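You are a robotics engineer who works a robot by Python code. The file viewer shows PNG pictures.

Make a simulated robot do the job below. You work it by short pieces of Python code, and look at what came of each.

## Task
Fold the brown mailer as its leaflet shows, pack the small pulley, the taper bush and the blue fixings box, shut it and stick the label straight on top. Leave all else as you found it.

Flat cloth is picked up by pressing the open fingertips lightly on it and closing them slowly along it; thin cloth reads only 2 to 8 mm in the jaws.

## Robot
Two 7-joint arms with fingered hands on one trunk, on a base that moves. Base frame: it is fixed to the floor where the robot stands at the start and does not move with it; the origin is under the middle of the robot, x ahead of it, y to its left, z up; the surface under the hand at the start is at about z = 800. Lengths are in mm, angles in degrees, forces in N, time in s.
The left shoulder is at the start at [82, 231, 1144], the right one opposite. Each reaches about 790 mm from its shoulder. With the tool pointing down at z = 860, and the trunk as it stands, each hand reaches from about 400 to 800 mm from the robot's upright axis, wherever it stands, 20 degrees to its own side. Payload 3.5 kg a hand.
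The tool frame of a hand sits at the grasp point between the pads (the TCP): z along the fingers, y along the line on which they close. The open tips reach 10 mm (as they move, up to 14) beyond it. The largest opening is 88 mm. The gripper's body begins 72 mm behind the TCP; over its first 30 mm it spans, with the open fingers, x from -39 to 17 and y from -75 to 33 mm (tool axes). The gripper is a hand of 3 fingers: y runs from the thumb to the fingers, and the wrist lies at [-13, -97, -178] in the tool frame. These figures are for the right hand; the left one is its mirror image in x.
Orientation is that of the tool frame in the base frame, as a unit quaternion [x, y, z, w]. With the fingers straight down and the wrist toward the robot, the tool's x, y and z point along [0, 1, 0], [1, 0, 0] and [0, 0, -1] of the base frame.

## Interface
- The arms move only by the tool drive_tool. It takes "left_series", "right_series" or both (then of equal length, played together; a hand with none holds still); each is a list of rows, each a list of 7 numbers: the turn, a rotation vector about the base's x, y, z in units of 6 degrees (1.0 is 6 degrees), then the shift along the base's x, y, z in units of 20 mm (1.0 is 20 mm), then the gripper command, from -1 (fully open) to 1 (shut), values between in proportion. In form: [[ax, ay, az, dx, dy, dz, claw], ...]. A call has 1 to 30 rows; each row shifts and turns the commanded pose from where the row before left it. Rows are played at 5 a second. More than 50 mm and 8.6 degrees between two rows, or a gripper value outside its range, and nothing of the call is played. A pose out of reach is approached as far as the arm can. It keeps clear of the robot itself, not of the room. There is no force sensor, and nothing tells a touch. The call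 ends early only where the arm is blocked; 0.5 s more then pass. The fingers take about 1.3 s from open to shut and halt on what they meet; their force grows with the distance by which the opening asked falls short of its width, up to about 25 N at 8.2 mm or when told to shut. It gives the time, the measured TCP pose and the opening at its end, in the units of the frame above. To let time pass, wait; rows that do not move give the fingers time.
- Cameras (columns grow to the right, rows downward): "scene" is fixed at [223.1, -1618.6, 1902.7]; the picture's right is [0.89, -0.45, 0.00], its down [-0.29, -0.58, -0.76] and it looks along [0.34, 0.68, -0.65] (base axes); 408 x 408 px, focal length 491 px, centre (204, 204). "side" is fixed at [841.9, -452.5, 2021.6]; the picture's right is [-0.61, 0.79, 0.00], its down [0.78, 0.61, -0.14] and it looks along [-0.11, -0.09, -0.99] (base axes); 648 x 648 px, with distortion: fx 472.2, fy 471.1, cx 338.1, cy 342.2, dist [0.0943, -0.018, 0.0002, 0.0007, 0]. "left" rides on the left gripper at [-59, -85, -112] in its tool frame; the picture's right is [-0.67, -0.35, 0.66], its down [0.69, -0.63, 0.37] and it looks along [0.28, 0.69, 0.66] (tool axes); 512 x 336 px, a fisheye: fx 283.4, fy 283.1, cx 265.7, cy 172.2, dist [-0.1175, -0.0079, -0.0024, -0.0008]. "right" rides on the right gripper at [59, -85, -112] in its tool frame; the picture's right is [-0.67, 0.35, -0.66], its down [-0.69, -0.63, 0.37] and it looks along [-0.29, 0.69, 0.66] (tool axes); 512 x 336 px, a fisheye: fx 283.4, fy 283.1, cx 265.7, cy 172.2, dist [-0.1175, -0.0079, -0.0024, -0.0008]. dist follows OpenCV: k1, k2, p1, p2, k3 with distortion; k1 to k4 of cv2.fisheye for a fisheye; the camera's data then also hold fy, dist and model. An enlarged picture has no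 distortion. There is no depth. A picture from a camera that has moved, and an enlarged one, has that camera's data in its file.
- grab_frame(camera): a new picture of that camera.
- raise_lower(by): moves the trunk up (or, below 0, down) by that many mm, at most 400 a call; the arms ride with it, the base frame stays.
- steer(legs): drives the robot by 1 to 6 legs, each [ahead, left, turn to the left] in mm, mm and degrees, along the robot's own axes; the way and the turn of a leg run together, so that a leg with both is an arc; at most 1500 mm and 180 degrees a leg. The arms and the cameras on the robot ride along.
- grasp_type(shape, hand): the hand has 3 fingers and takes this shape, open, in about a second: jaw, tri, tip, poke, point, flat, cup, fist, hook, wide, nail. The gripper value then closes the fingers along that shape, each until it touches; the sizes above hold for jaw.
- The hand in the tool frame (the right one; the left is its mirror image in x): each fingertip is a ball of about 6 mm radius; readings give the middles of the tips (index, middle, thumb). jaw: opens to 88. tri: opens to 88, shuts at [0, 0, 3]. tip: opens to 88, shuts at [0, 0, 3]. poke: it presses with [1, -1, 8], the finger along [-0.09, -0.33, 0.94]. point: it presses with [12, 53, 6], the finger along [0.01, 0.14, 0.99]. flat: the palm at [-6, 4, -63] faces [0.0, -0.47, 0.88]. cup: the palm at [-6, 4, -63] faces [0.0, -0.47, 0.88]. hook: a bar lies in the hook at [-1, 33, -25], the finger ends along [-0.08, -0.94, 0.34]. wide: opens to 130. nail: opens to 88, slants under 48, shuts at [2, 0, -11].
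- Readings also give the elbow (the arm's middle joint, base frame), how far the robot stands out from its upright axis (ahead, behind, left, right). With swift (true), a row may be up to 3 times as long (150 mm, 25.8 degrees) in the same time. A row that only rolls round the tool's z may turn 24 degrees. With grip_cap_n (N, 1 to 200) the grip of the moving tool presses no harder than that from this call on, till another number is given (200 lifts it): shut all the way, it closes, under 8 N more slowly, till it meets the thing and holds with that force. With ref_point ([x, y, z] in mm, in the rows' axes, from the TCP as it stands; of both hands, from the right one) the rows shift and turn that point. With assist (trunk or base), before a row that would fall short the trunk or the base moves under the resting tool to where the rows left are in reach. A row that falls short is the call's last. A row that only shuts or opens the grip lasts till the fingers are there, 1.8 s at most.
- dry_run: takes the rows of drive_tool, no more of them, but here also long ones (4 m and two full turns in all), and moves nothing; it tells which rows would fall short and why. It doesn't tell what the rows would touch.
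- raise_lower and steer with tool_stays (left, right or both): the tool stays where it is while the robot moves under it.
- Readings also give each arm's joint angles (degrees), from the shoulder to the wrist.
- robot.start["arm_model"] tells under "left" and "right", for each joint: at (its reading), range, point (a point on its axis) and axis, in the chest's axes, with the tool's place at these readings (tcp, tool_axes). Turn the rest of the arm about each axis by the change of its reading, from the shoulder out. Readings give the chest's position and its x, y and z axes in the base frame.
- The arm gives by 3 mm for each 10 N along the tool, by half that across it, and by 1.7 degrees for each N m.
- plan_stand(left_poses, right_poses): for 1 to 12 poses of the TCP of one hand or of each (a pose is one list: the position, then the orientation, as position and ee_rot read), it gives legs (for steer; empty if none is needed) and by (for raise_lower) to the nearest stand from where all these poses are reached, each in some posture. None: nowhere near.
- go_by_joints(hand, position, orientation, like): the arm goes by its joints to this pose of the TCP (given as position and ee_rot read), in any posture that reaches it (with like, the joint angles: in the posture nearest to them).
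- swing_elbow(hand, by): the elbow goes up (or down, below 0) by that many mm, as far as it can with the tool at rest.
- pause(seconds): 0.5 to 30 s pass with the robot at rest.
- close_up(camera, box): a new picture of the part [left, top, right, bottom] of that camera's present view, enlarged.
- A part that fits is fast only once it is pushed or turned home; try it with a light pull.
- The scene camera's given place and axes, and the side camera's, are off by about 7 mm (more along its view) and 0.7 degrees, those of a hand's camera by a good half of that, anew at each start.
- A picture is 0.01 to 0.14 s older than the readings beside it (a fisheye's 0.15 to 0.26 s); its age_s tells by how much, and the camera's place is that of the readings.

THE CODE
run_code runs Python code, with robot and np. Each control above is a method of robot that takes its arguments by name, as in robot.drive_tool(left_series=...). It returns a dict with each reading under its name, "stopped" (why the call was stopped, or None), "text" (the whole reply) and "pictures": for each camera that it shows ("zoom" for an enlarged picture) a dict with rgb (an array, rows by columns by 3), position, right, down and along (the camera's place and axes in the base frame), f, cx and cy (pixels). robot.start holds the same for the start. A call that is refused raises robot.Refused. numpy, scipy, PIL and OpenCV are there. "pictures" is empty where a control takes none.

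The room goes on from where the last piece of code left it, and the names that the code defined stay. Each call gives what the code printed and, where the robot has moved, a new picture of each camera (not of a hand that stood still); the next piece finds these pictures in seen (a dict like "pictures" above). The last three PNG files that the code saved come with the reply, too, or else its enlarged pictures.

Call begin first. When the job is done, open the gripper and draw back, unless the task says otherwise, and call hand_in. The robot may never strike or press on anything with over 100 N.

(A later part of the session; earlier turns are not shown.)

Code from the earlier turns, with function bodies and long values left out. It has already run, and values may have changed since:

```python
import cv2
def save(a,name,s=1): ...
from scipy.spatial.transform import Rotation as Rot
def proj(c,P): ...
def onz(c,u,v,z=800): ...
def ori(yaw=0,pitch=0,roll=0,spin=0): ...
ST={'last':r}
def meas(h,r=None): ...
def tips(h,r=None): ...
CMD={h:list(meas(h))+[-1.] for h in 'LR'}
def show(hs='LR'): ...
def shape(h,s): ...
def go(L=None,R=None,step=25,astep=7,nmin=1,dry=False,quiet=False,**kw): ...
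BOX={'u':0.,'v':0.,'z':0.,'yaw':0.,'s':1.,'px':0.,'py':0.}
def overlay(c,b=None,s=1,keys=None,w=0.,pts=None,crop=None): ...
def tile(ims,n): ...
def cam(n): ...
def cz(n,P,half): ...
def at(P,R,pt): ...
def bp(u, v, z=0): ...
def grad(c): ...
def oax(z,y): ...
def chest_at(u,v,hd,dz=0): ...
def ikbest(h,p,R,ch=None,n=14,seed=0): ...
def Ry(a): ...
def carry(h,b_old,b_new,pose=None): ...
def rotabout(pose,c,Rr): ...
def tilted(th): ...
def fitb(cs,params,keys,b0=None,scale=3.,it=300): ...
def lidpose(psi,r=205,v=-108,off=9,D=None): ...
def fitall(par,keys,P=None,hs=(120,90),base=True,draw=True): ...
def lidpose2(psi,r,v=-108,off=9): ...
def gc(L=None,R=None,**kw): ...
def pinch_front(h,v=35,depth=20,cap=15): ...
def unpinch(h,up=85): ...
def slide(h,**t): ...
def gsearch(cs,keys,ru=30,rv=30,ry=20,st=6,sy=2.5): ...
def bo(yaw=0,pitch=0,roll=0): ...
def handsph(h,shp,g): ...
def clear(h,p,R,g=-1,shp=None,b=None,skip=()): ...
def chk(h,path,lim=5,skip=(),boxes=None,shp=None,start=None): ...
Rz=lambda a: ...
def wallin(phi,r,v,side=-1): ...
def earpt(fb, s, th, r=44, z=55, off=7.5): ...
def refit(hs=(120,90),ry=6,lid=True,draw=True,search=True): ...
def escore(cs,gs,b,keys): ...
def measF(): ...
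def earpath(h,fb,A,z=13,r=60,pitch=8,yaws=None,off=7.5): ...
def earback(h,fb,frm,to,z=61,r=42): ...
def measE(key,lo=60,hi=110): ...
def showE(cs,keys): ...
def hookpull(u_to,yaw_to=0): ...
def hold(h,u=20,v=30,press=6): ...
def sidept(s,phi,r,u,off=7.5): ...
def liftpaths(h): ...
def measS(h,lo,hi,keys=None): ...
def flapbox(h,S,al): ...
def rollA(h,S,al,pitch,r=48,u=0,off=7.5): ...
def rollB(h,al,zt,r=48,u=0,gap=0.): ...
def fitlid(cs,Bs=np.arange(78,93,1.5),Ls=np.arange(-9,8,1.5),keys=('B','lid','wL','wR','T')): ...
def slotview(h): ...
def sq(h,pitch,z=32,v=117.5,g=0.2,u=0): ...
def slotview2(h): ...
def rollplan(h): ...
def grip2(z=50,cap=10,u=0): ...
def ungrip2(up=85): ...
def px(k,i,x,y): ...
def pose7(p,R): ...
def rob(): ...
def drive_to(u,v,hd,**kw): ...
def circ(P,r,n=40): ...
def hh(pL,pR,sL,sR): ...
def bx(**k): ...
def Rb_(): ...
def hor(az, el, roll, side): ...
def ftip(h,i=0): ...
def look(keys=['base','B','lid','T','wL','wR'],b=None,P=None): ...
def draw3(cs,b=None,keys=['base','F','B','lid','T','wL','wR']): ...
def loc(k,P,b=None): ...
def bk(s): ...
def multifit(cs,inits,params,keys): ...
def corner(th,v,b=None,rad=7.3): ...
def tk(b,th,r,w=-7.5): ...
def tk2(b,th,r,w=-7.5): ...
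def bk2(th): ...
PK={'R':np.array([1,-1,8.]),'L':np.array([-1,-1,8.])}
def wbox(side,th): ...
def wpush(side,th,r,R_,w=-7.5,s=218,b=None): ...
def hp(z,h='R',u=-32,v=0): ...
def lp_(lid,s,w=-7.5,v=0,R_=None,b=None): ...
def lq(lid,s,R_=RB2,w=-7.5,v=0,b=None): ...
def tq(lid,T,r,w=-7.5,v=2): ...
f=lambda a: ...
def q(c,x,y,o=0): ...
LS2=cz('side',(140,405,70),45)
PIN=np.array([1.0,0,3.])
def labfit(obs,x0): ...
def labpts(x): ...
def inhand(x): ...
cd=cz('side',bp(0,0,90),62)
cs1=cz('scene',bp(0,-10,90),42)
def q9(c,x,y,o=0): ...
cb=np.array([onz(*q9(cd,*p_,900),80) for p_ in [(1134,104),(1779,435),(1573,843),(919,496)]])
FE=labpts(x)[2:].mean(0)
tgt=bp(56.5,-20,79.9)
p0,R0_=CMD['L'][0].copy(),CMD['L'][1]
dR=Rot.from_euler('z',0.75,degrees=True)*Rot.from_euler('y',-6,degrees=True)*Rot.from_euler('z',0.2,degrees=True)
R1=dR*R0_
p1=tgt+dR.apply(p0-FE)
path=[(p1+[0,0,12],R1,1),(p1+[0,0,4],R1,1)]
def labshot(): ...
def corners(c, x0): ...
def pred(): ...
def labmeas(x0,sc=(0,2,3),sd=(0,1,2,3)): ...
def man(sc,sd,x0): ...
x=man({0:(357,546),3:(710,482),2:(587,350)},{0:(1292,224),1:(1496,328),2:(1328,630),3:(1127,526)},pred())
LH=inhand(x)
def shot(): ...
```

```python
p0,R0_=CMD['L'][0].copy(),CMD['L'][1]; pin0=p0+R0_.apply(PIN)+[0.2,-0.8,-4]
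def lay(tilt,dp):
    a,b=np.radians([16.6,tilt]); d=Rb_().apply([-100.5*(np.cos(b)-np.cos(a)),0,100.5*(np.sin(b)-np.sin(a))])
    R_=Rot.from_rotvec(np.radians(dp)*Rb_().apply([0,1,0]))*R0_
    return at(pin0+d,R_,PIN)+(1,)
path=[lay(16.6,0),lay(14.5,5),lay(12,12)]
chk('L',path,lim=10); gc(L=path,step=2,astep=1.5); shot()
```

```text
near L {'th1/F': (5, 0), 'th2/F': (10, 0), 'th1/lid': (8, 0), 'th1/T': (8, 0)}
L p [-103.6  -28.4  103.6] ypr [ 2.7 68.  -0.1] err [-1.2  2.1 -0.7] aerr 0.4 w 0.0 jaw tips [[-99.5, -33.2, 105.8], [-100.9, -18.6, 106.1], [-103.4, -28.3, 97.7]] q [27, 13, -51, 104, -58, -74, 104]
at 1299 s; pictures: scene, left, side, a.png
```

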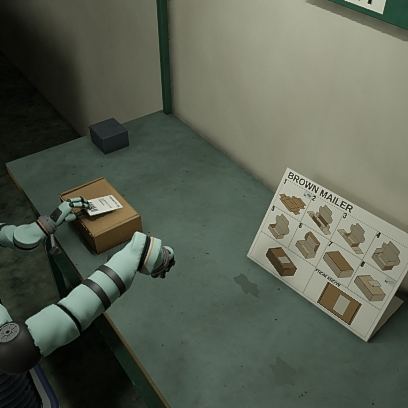

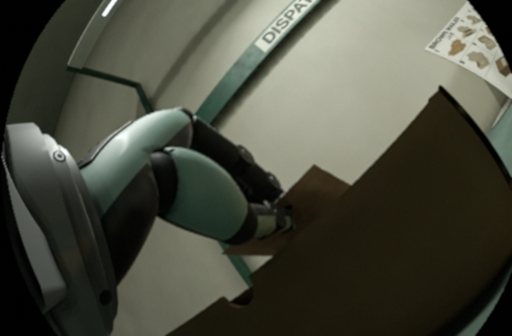

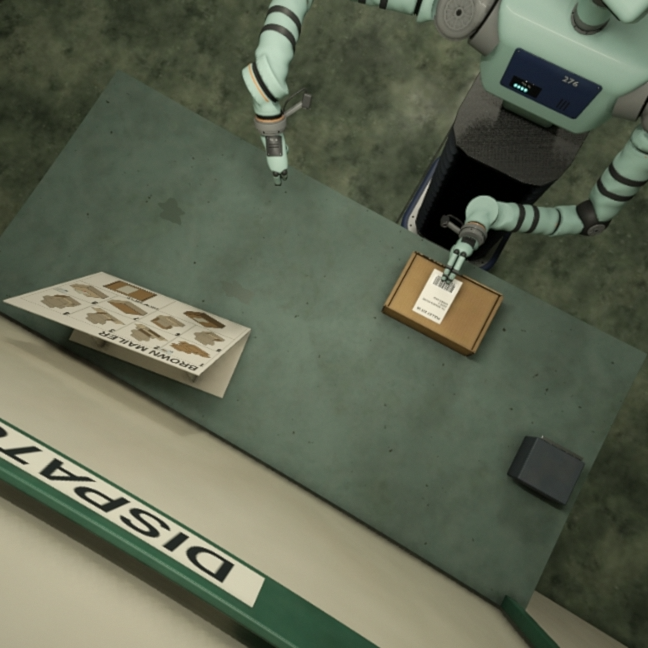

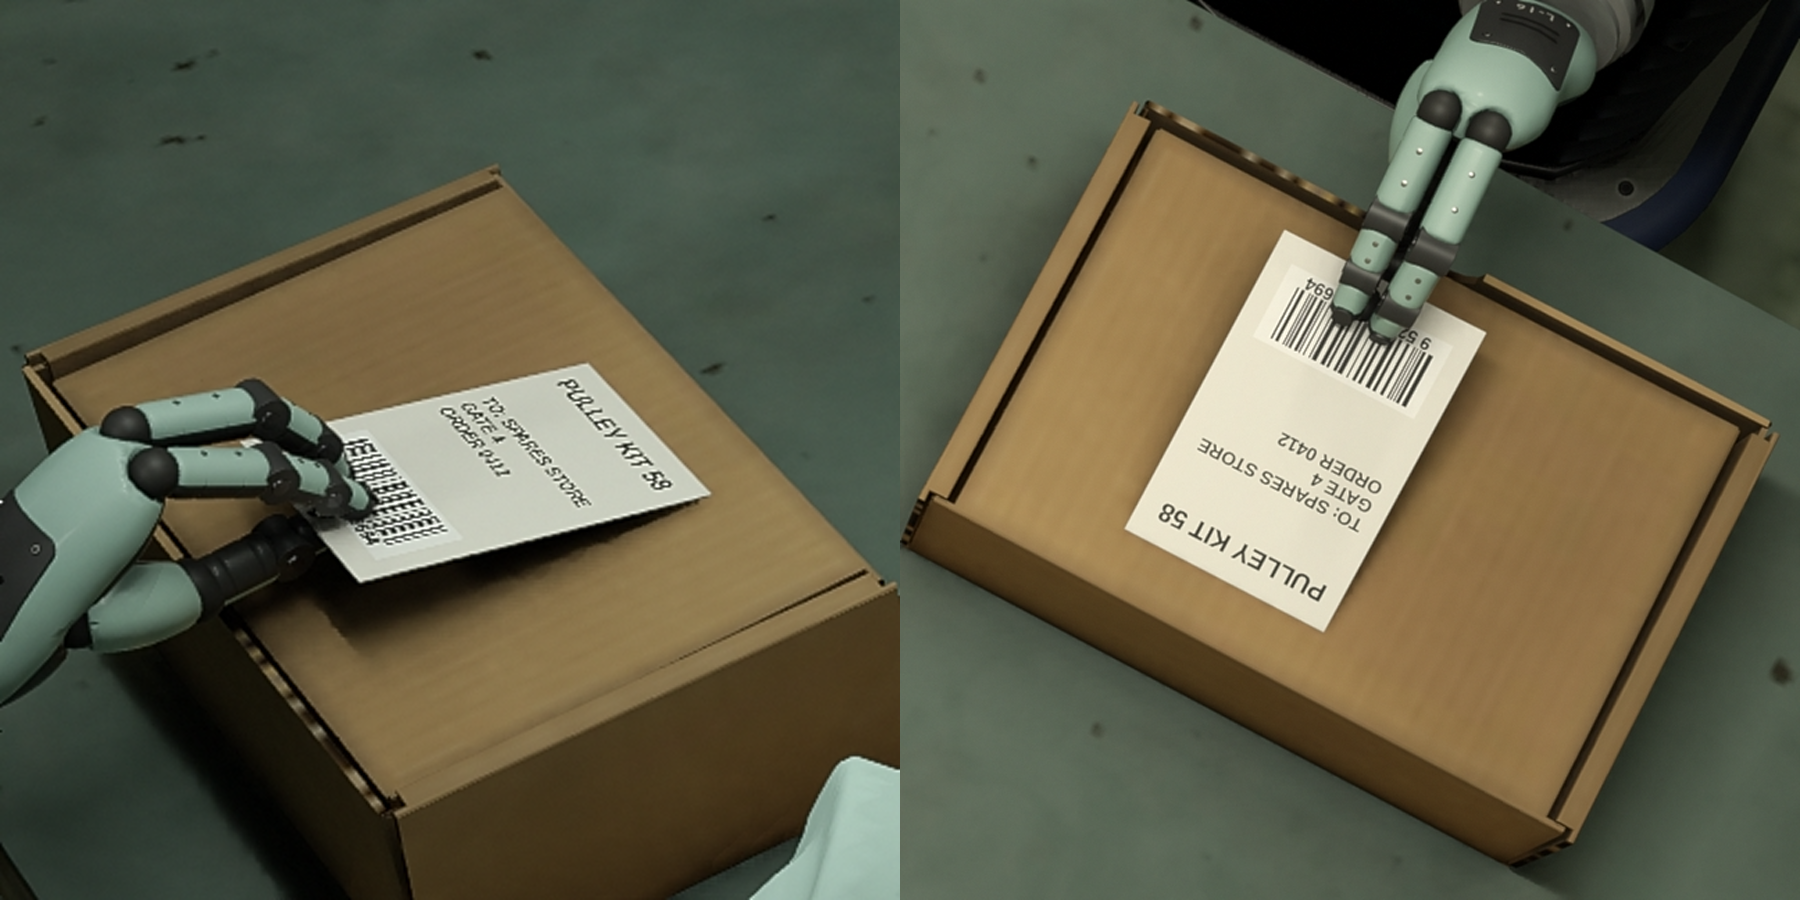

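```python
x=man({0:(360,582),3:(712,494),2:(589,363)},{0:(1284,230),1:(1487,332),2:(1325,632),3:(1125,529)},pred())
RP=bo(60,-3)
def pk(u,v,z): return at(bp(u,v,z),RP,PK['R'])+(-1,)
path=[(np.array([-50,-250,170.]),RP,-1),pk(46,-20,130),pk(46,-20,90)]
chk('R',path,lim=15); print(hh(CMD['L'],path[-1],'jaw','poke')); gc(R=path,step=18)
for z in (85,83,81.5):
    go(R=pk(46,-20,z),step=2,quiet=True); p,R_=meas('R')[:2]; print(z,(p-CMD['R'][0]).round(1),(loc('base',tips('R')[0])+[0,0,1.5]).round(1))
shot()
```

```text
label [-58.5 -23.8  91.5   1.1  12.8   0.5] rms 0.41
label in box [[-53.6, -57.5, 103.5], [-54.0, 17.7, 104.1], [56.0, 18.5, 79.1], [56.4, -56.7, 78.5]] yaw vs box 0.39
near R {'ixtip/lid': (10, 2)}
(58, 'ixtip', 'th1')
R p [-11.2 -22.6  98.9] ypr [60.5 -2.9  0. ] err [1.  0.4 1. ] aerr 0.2 w 0.0 poke tips [[-13.9, -22.0, 95.2], [-4.0, -27.7, 138.0], [-16.5, -21.2, 133.4]] q [81, 24, -54, 64, 96, -74, 9]
85 [ 1.2  0.5 -0.6] [ 46.1 -18.1  88.5]
83 [1.7 1.3 0.5] [ 46.6 -17.4  87.6]
81.5 [1.6 1.4 1.9] [ 46.5 -17.3  87.5]
at 1307 s; pictures: scene, right, side, a.png
```

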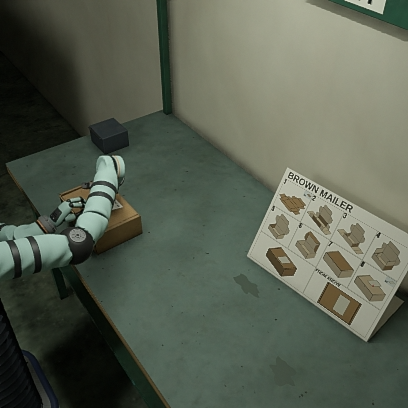

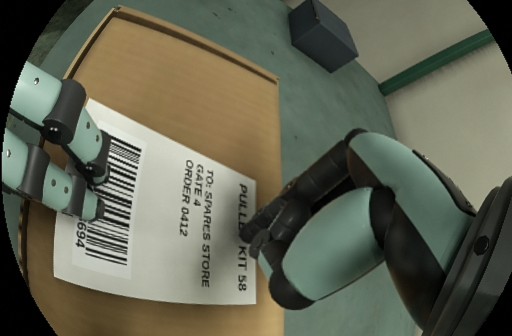

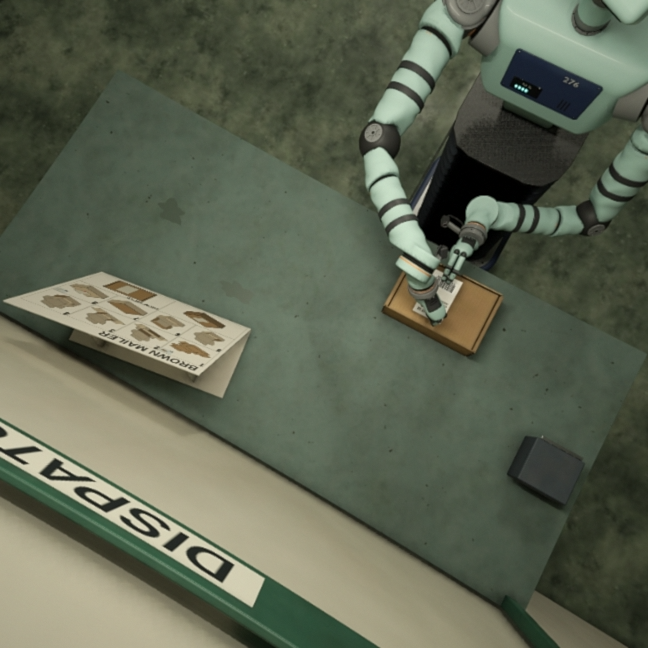

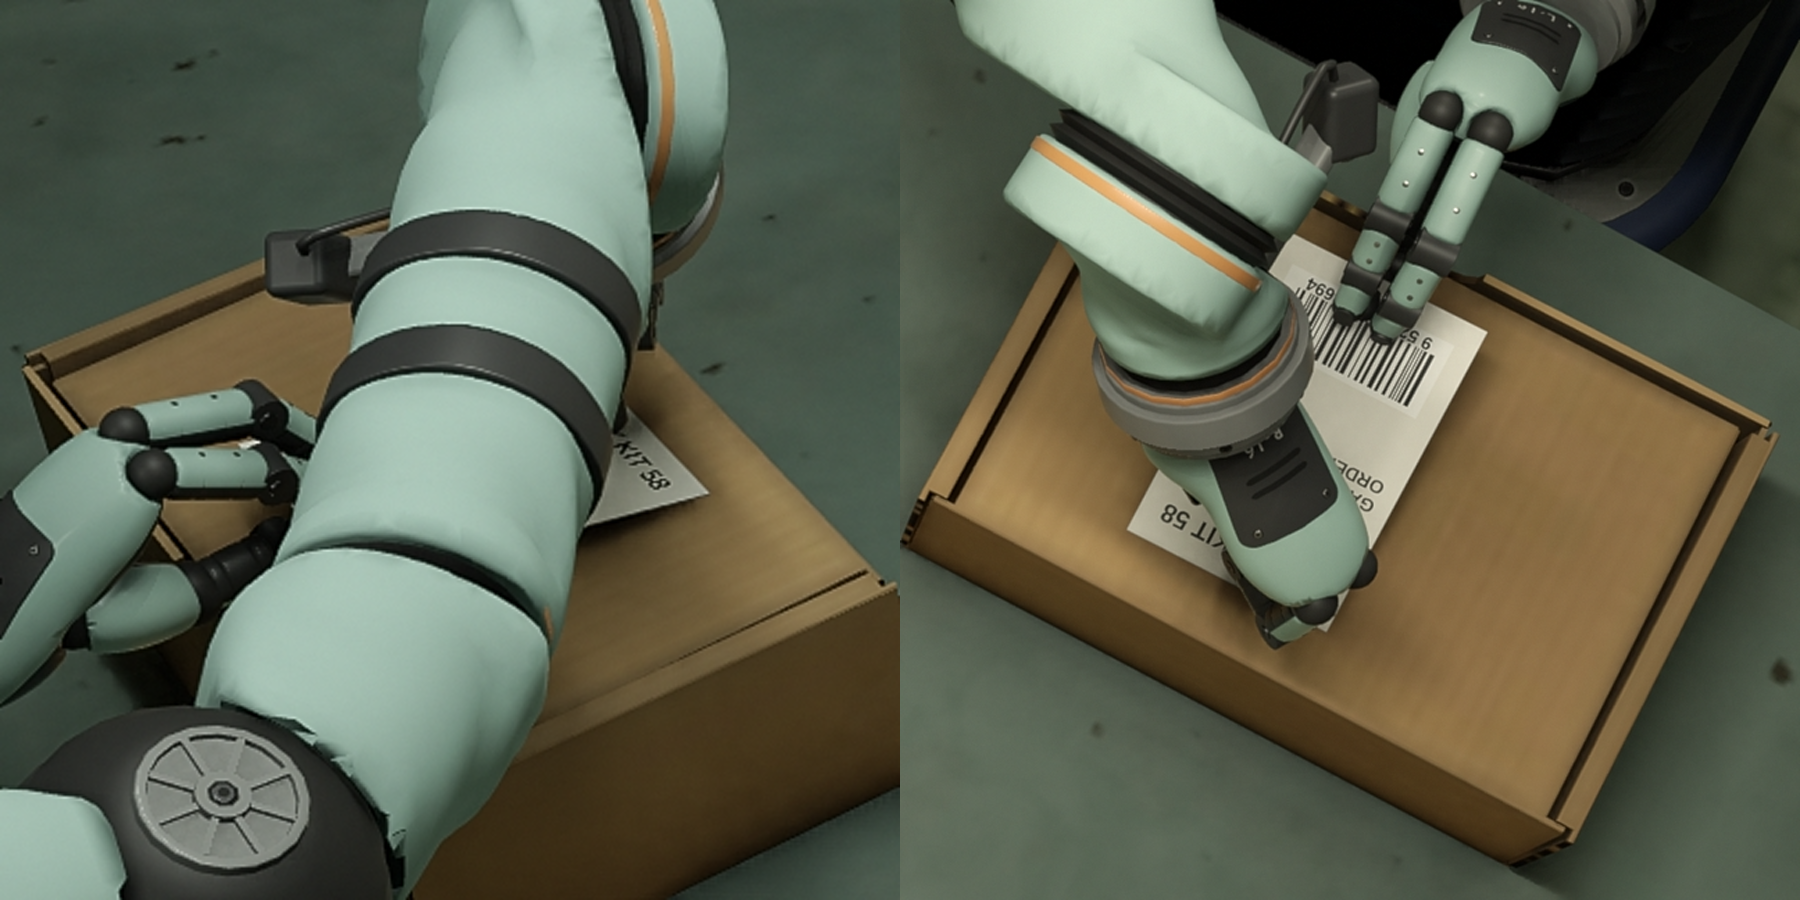

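```python
p,R_=CMD['L'][0].copy(),CMD['L'][1]
go(L=(p+[0,0,3.5],R_,0.78),nmin=3,quiet=True)
go(L=(p+[0,0,3.5],R_,0.78),nmin=3)
c1=cam('right')
d=Rb_().apply([-1,0,0])
go(L=[(p+[0,0,3]+d*12,R_,0.78),(p+[0,0,2]+d*24,R_,0.78),(p+[0,0,4]+d*45,R_,0.78)],R=[pk(46,-20,81),pk(46,-20,80),pk(46,-20,80)],step=2.5)
c2=cam('right')
save(tile([cv2.resize(c1['rgb'],None,fx=1.8,fy=1.8),cv2.resize(c2['rgb'],None,fx=1.8,fy=1.8)],2),'b.png'); shot()
```

```text
L p [-102.7  -27.5  107.8] ypr [ 2.8 68.1 -0.1] err [-0.2  3.1 -0. ] aerr 0.3 w 8.9 jaw tips [[-96.6, -31.8, 115.8], [-96.7, -18.8, 115.0], [-104.9, -28.2, 97.7]] q [28, 13, -52, 104, -57, -75, 103]
L p [-147.4  -29.3  106.4] ypr [ 2.7 68.   0.1] err [ 0.   1.9 -1.9] aerr 0.2 w 11.3 jaw tips [[-140.8, -33.9, 115.1], [-140.8, -20.3, 115.2], [-150.0, -29.3, 94.9]] q [22, 13, -55, 110, -60, -78, 102]
R p [-10.5 -22.5  88. ] ypr [60.4 -3.   0. ] err [1.7 0.5 0.1] aerr 0.3 w 0.0 poke tips [[-12.4, -22.2, 85.7], [-3.3, -27.5, 127.1], [-15.7, -21.5, 121.7]] q [80, 24, -54, 63, 95, -73, 8]
at 1314 s; pictures: scene, left, side, b.png, a.png
```

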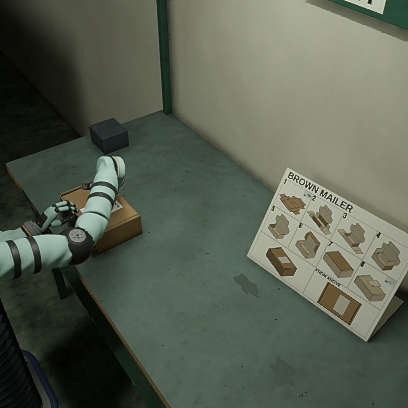

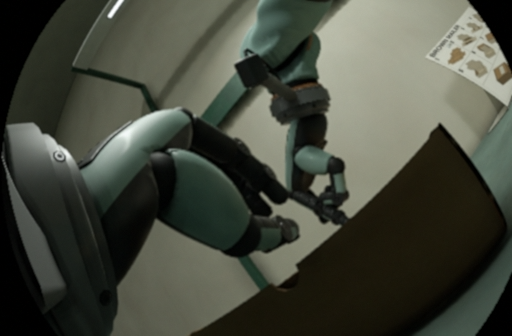

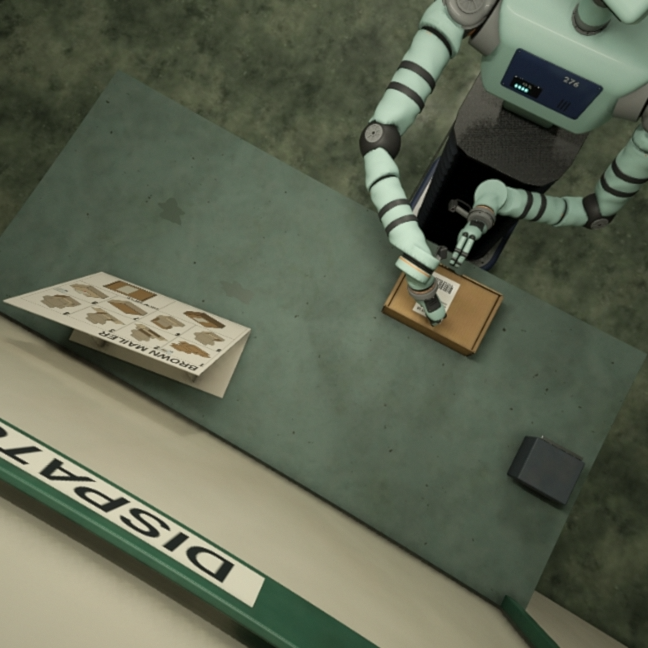

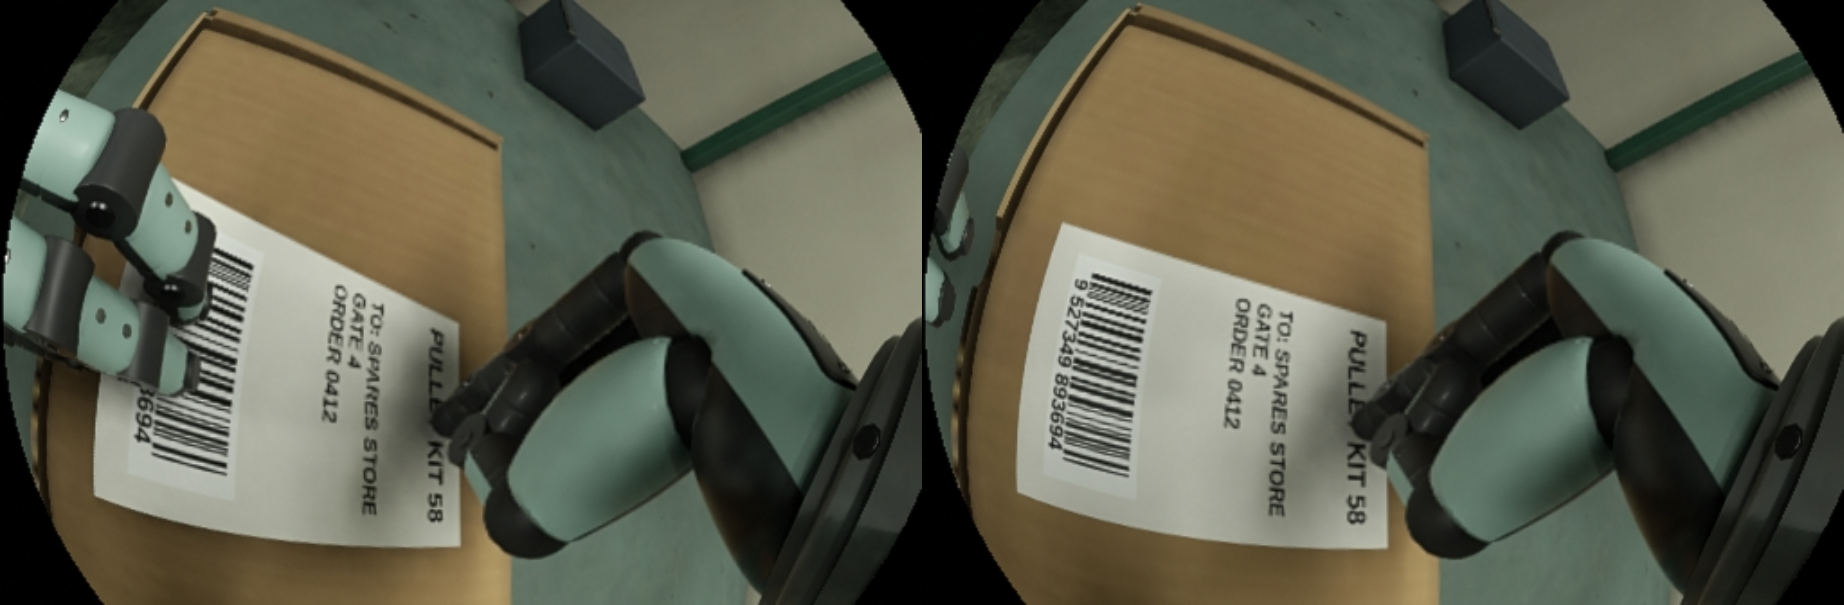

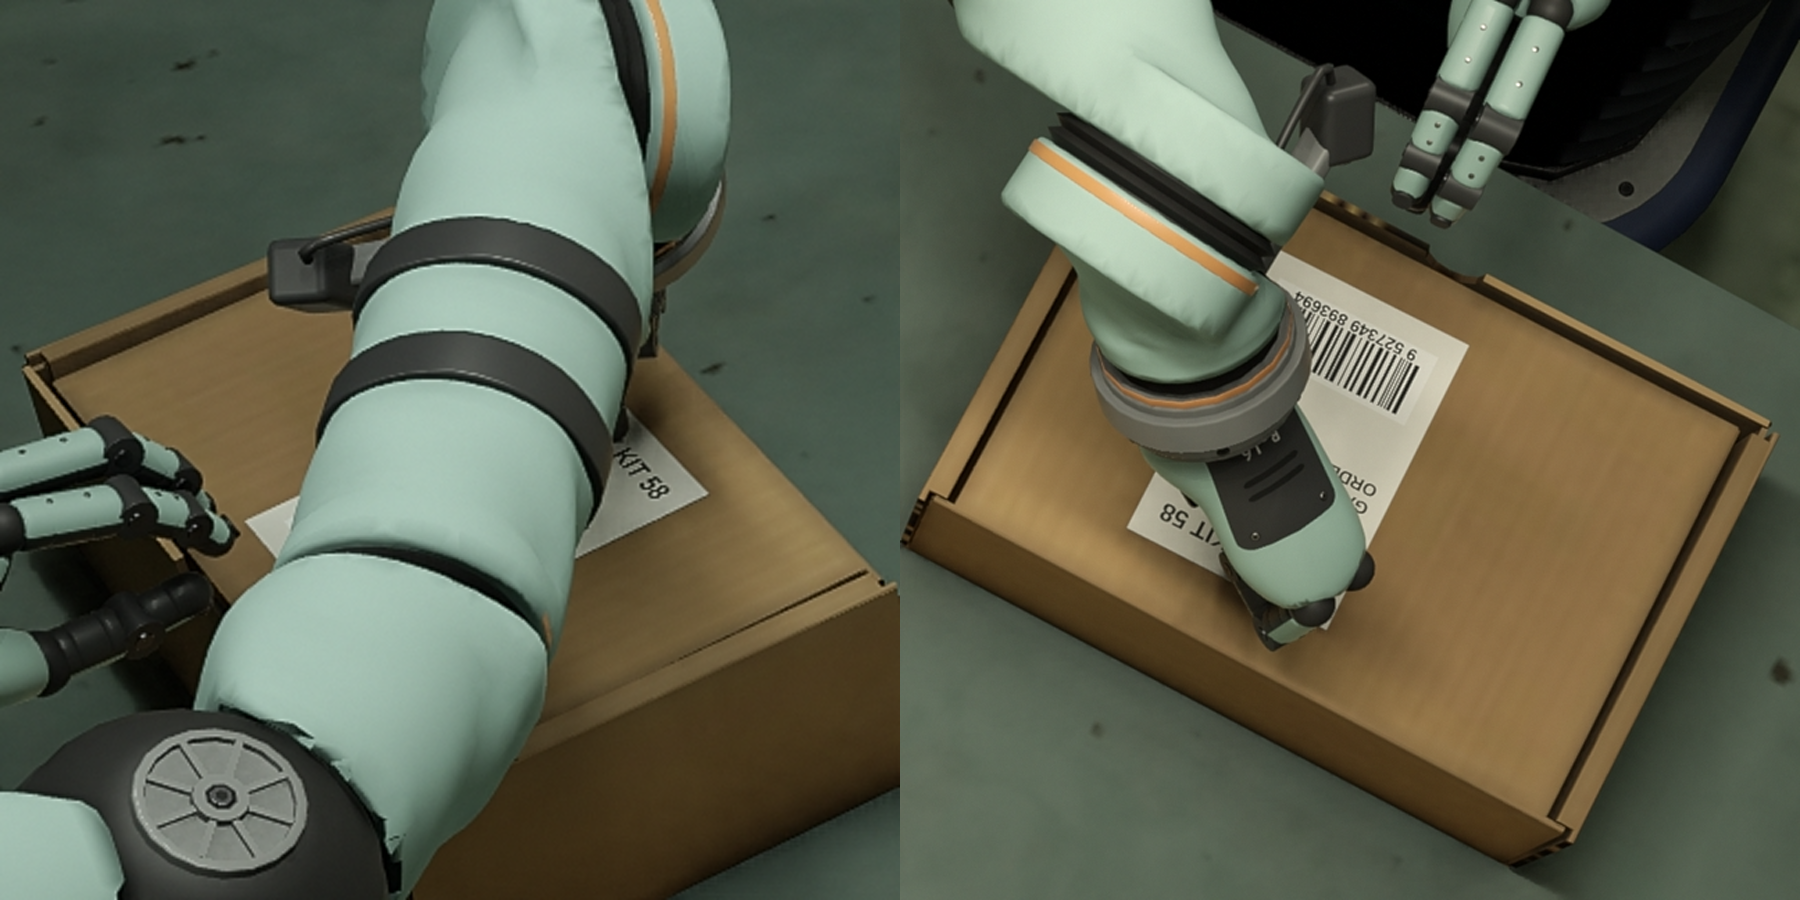

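```python
p,R_=CMD['L'][0].copy(),CMD['L'][1]
gc(L=[(p+[-15,20,50],R_,0.78),(np.array([-130,240,190.]),ori(0,62),-1)],step=20)
def press(u,v,want=3.6):
    zs=79.6-(78-u)*0.02
    gc(R=[pk(u,v,zs+10),pk(u,v,zs+2)],step=12,quiet=True); e0=(meas('R')[0]-CMD['R'][0])[2]; z=zs-3
    for i in range(4):
        go(R=pk(u,v,z),step=2.5,quiet=True); e=(meas('R')[0]-CMD['R'][0])[2]
        if e>=want-0.6 or z<zs-8: break
        z-=max(1,want-e)*0.9
    ST['last']=robot.pause(seconds=1.0)
    print((u,v),'cmd',round(z,1),'give',round(e,1),'free',round(e0,1),'tip',(loc('base',tips('R')[0])+[0,0,1.5]).round(1))
    go(R=pk(u,v,zs+10),step=6,quiet=True)
go(R=pk(46,-20,90),step=5,quiet=True)
press(0,-20); press(44,-21)
shot()
```

```text
L p [-131.1  241.2  188.1] ypr [ 0.3 62.  -0.5] err [-1.1  1.2 -1.9] aerr 0.3 w 81.1 jaw tips [[-106.1, 236.3, 230.0], [-105.2, 250.4, 231.3], [-152.9, 240.6, 143.3]] q [4, 60, -15, 136, -26, -54, 103]
(0, -20) cmd 75.0 give 3.9 free 0.6 tip [ -0.5 -18.1  84.8]
(44, -21) cmd 75.9 give 4.8 free -0.4 tip [ 45.1 -20.8  86.3]
at 1328 s; pictures: scene, right, left, side, a.png
```

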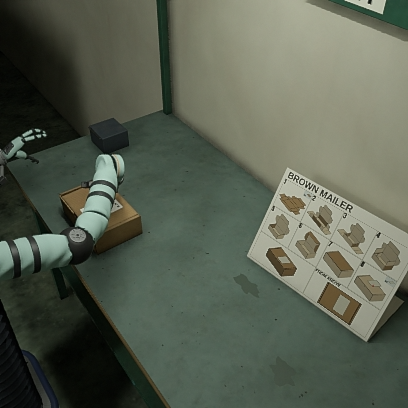

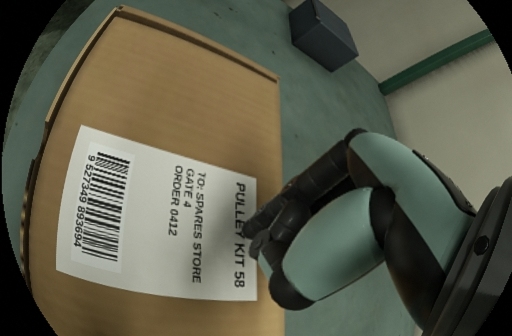

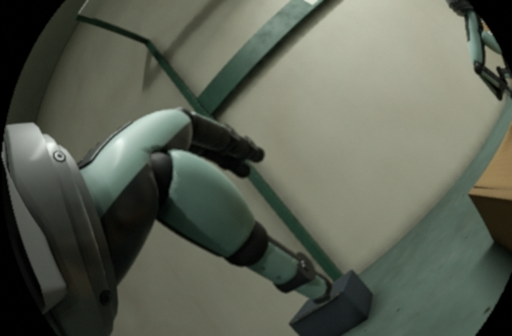

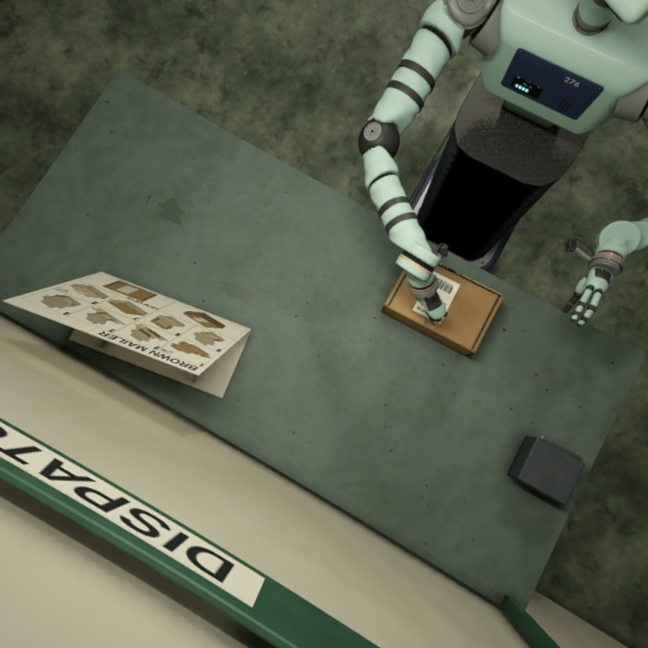

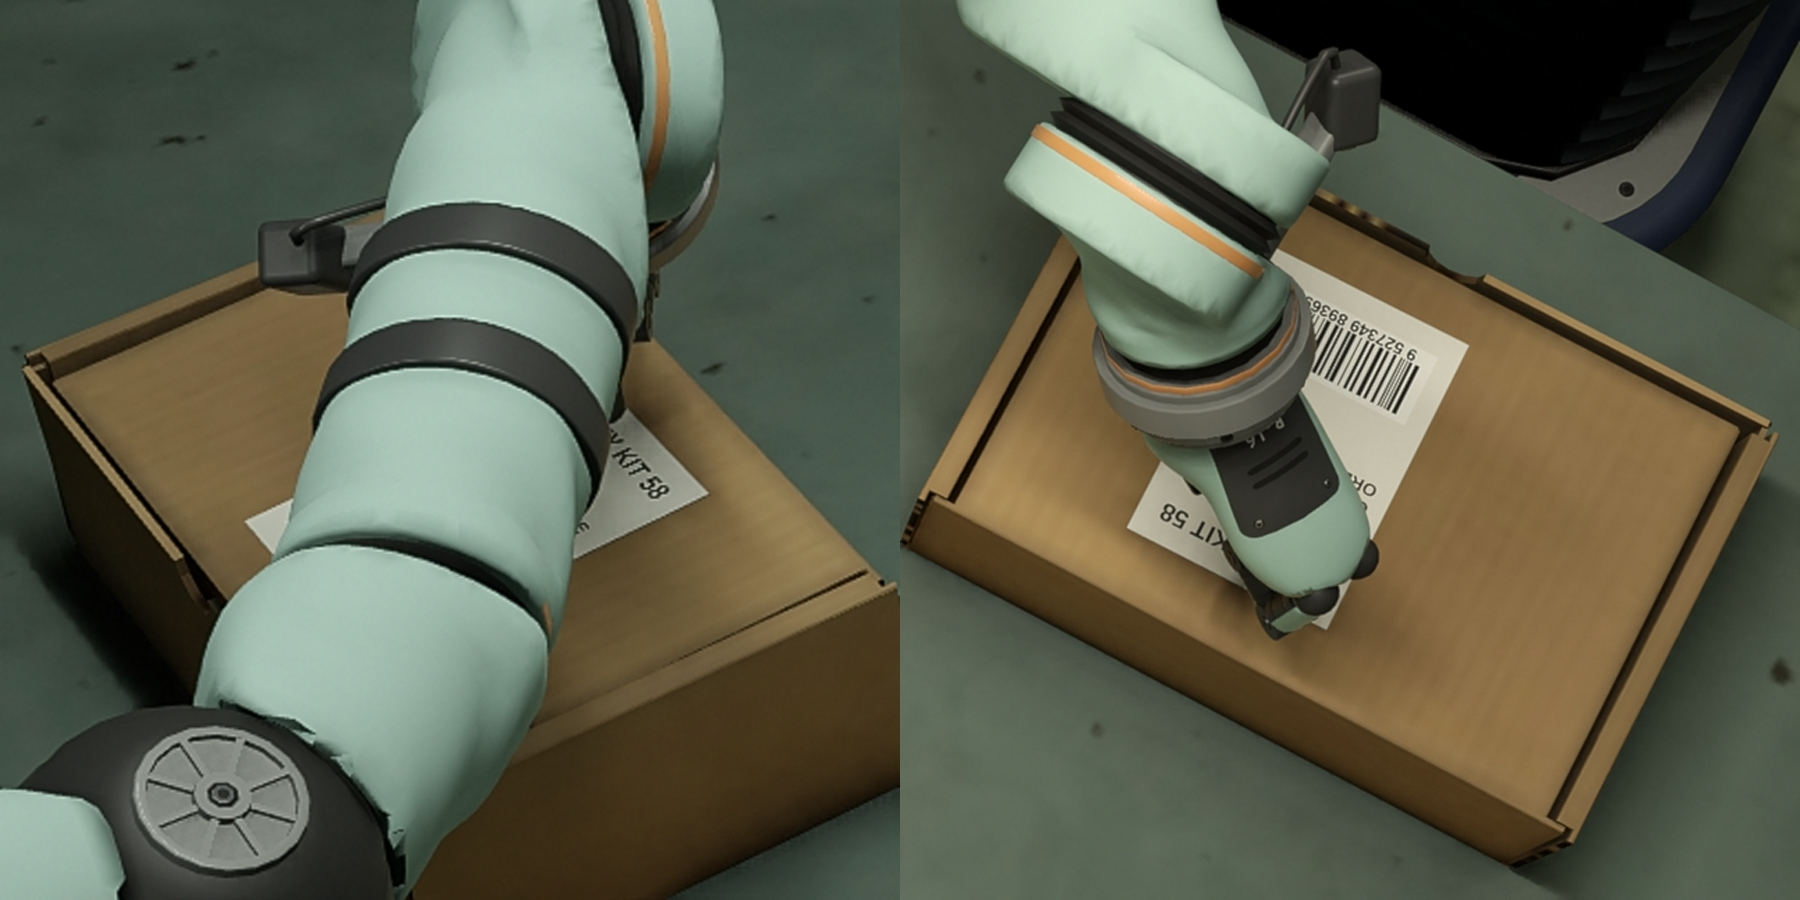

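```python
for u,v in [(46,7),(0,7),(-46,7),(-46,-21),(-46,-49),(0,-49),(46,-49),(22,-21),(-22,-21)]:
    press(u,v)
gc(R=[pk(-10,-40,135),(np.array([-60,-260,190.]),RP,-1),(np.array([-120,-450,200.]),ori(30,0),-1)],step=20)
shot()
```

```text
(46, 7) cmd 76.0 give 3.5 free 0.1 tip [46.8  8.1 85.6]
(0, 7) cmd 75.0 give 3.7 free -0.8 tip [ 1.1  7.8 85.3]
(-46, 7) cmd 72.5 give 3.0 free -2.2 tip [-44.7   7.8  81.5]
(-46, -21) cmd 72.3 give 4.0 free -1.5 tip [-45.  -19.3  82.1]
(-46, -49) cmd 74.1 give 3.6 free 0.0 tip [-45.5 -48.9  82.9]
(0, -49) cmd 75.0 give 3.2 free -1.5 tip [ -0.6 -48.8  83.8]
(46, -49) cmd 76.0 give 4.8 free 0.0 tip [ 47.4 -46.6  86. ]
(22, -21) cmd 74.6 give 4.7 free 0.1 tip [ 21.2 -21.4  84.6]
(-22, -21) cmd 73.5 give 3.5 free -2.0 tip [-20.9 -20.4  82.7]
R p [-119.  -452.7  199.7] ypr [29.9 -0.2  0.2] err [ 1.  -2.7 -0.3] aerr 0.3 w 0.0 poke tips [[-118.6, -450.4, 196.2], [-117.0, -461.7, 238.7], [-124.0, -449.1, 235.1]] q [44, 98, -32, 101, 124, -62, 4]
at 1373 s; pictures: scene, right, side, a.png
```

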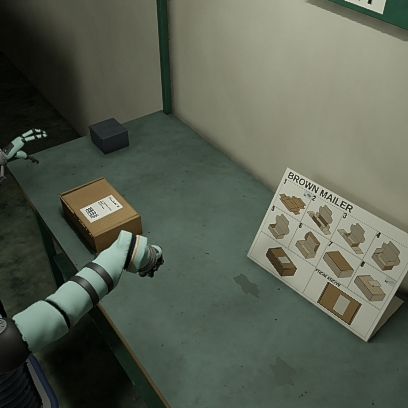

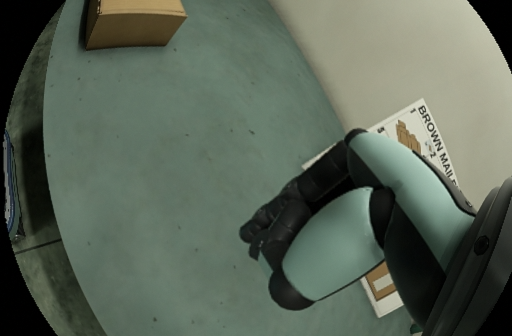

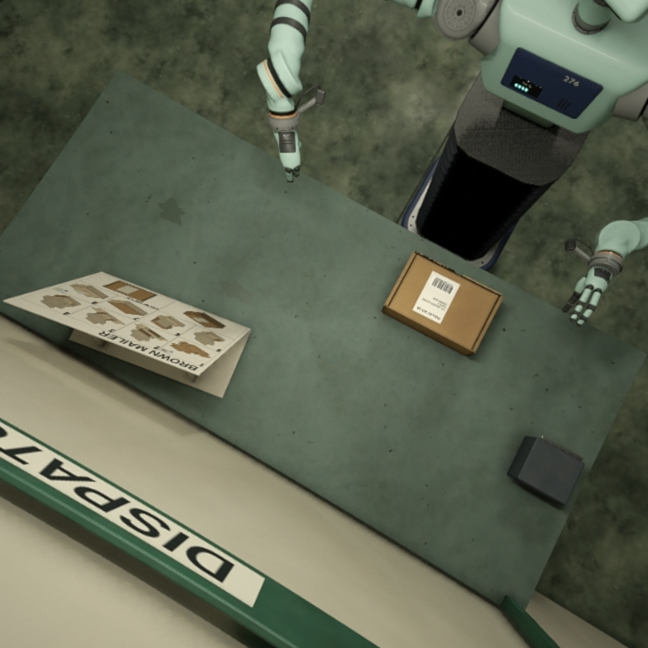

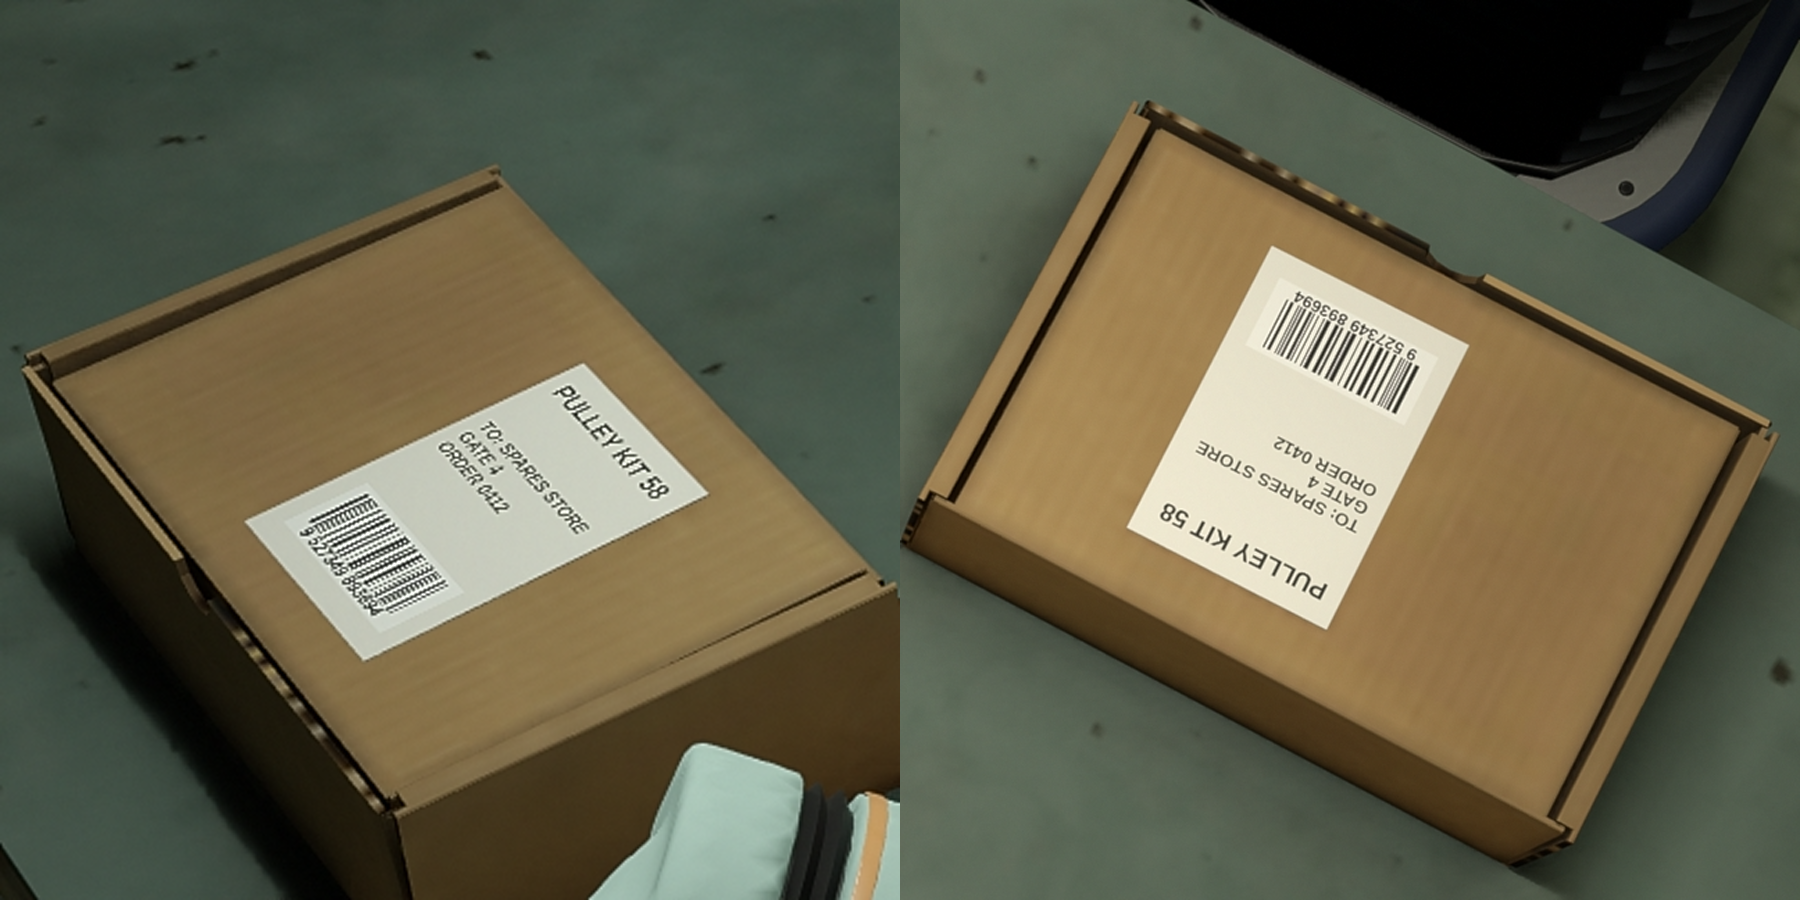

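```python
x=man({0:(364,661),1:(246,521),3:(709,493),2:(585,363)},{0:(1272,246),1:(1469,345),2:(1327,629),3:(1127,528)},[-60,-24,78,0.7,0,0])
a0,_=labshot()
gc(R=[(np.array([-60,-260,190.]),RP,-1),pk(-10,-40,135),pk(20,-20,88)],step=20,quiet=True)
go(R=[pk(20,-20,80),pk(20,-20,76.3)],step=2.5,quiet=True); print((meas('R')[0]-CMD['R'][0]).round(1),tips('R')[0].round(1))
go(R=[pk(20,-30,76.3)],step=2,quiet=True); print((meas('R')[0]-CMD['R'][0]).round(1),tips('R')[0].round(1))
go(R=[pk(20,-30,90)],step=5,quiet=True)
gc(R=[pk(-10,-40,135),(np.array([-60,-260,190.]),RP,-1),(np.array([-120,-450,200.]),ori(30,0),-1)],step=20,quiet=True)
a1,_=labshot()
print('corner shifts px',(corners(a1,x)-corners(a0,x)).round(1).tolist())
save(tile([a0['rgb'],a1['rgb'],np.clip(np.abs(a1['rgb'].astype(int)-a0['rgb'])*3,0,255).astype(np.uint8)],3),'a.png')
```

```text
label [-60.8 -23.8  77.2   1.4  -2.    0.1] rms 0.35
label in box [[-57.0, -57.7, 75.1], [-57.8, 17.5, 75.2], [54.9, 18.8, 79.1], [55.8, -56.4, 78.9]] yaw vs box 0.65
[ 2.4 -0.1  3.9] [-38.  -22.6  85.8]
[-0.1  0.9  4.4] [-39.9 -30.8  85.9]
corner shifts px [[0.0, 0.0], [0.0, 0.0], [0.0, 0.0], [0.0, 0.0]]
at 1389 s; pictures: scene, side, a.png
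```

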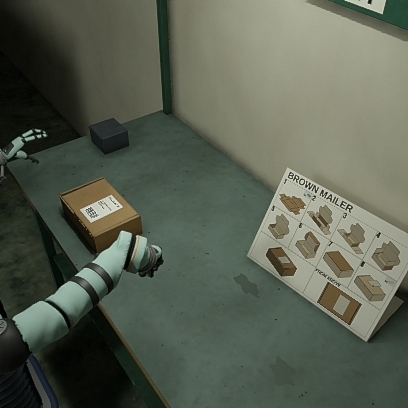

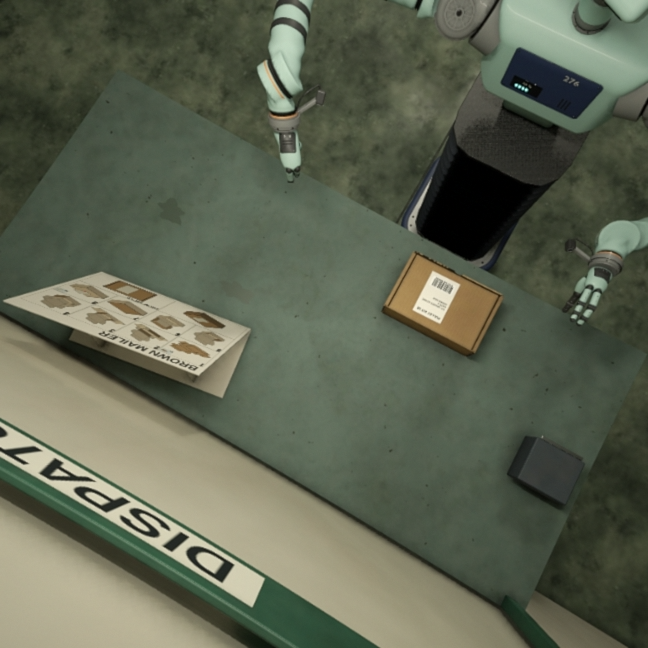

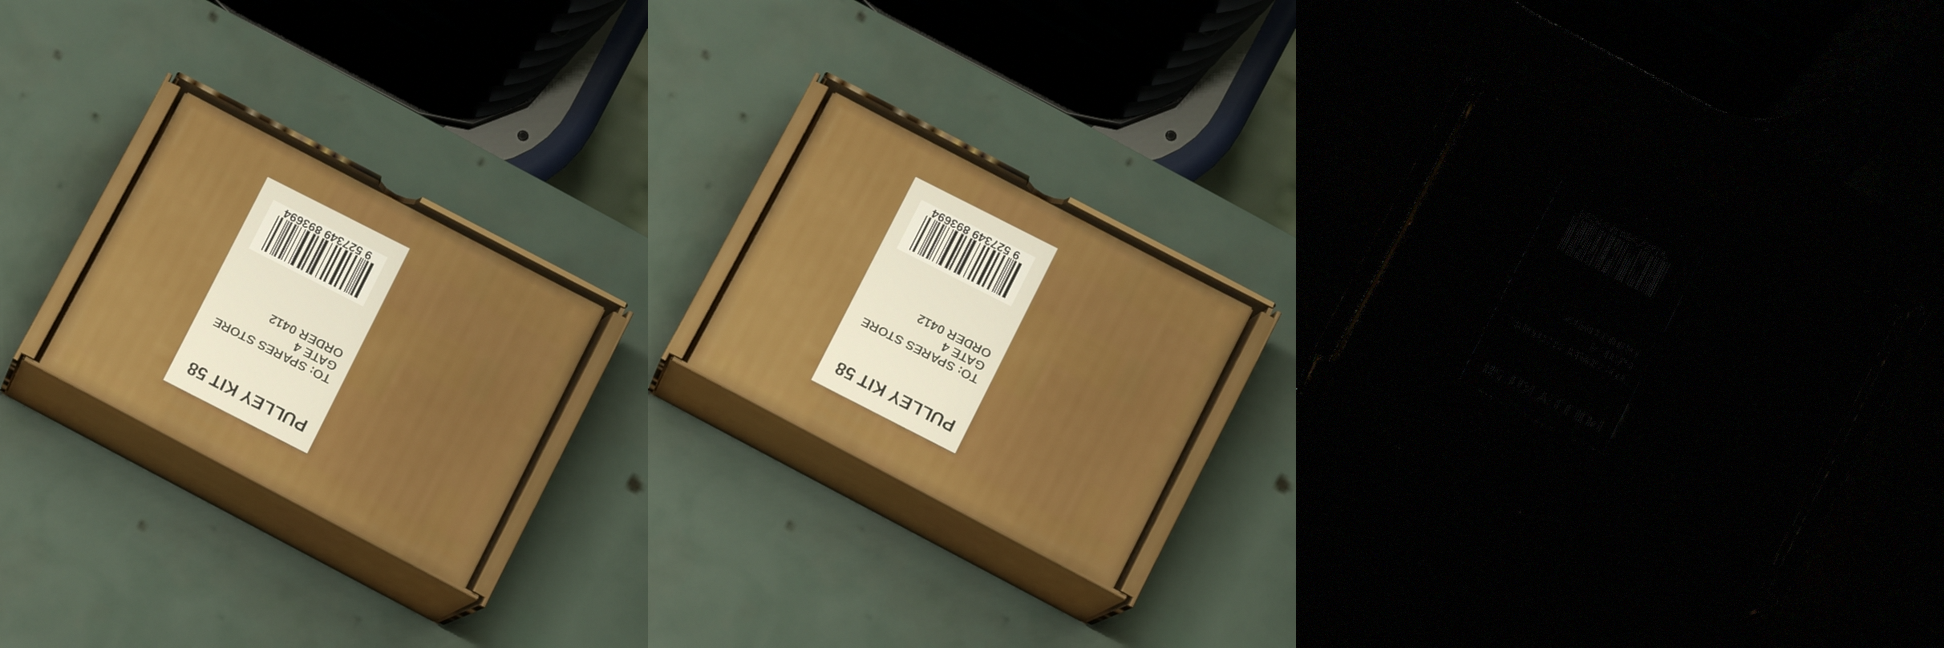

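```python
shape('R','jaw')
drive_to(-780,-50,0)
ST['last']=robot.pause(seconds=15); show('LR')
a2,s2=labshot(); s3=cz('scene',bp(0,0,40),50)
LS3=cz('side',(140,405,70),45)
print('corner shifts px',(corners(a2,x)-corners(a0,x)).round(1).tolist())
f=lambda a: cv2.resize(a,(700,700),interpolation=cv2.INTER_CUBIC)
save(tile([f(s3['rgb']),f(a2['rgb']),f(LS2['rgb']),f(LS3['rgb'])],2),'a.png')
```

```text
robot at [-785.4  -50.8] 0.0 None []
L p [-291.9  240.6  188.6] ypr [ 0.1 62.  -0.5] err [ 4.1  0.8 -0.2] aerr 0.1 w 84.5 jaw tips [[-266.9, 235.6, 230.5], [-265.9, 249.7, 231.7], [-313.7, 240.0, 143.8]] q [4, 60, -15, 136, -26, -54, 103]
R p [-284.7 -453.5  198.1] ypr [30.  -0.   0.1] err [ 2.4 -0.7 -1.8] aerr 0.2 w 85.5 jaw tips [[-243.1, -423.8, 196.5], [-236.9, -436.4, 194.9], [-328.3, -478.6, 196.8]] q [43, 98, -31, 101, 124, -62, 3]
corner shifts px [[0.0, 0.0], [1.0, 1.0], [0.0, 0.0], [0.0, 0.0]]
at 1407 s; pictures: scene, right, left, side, a.png
```

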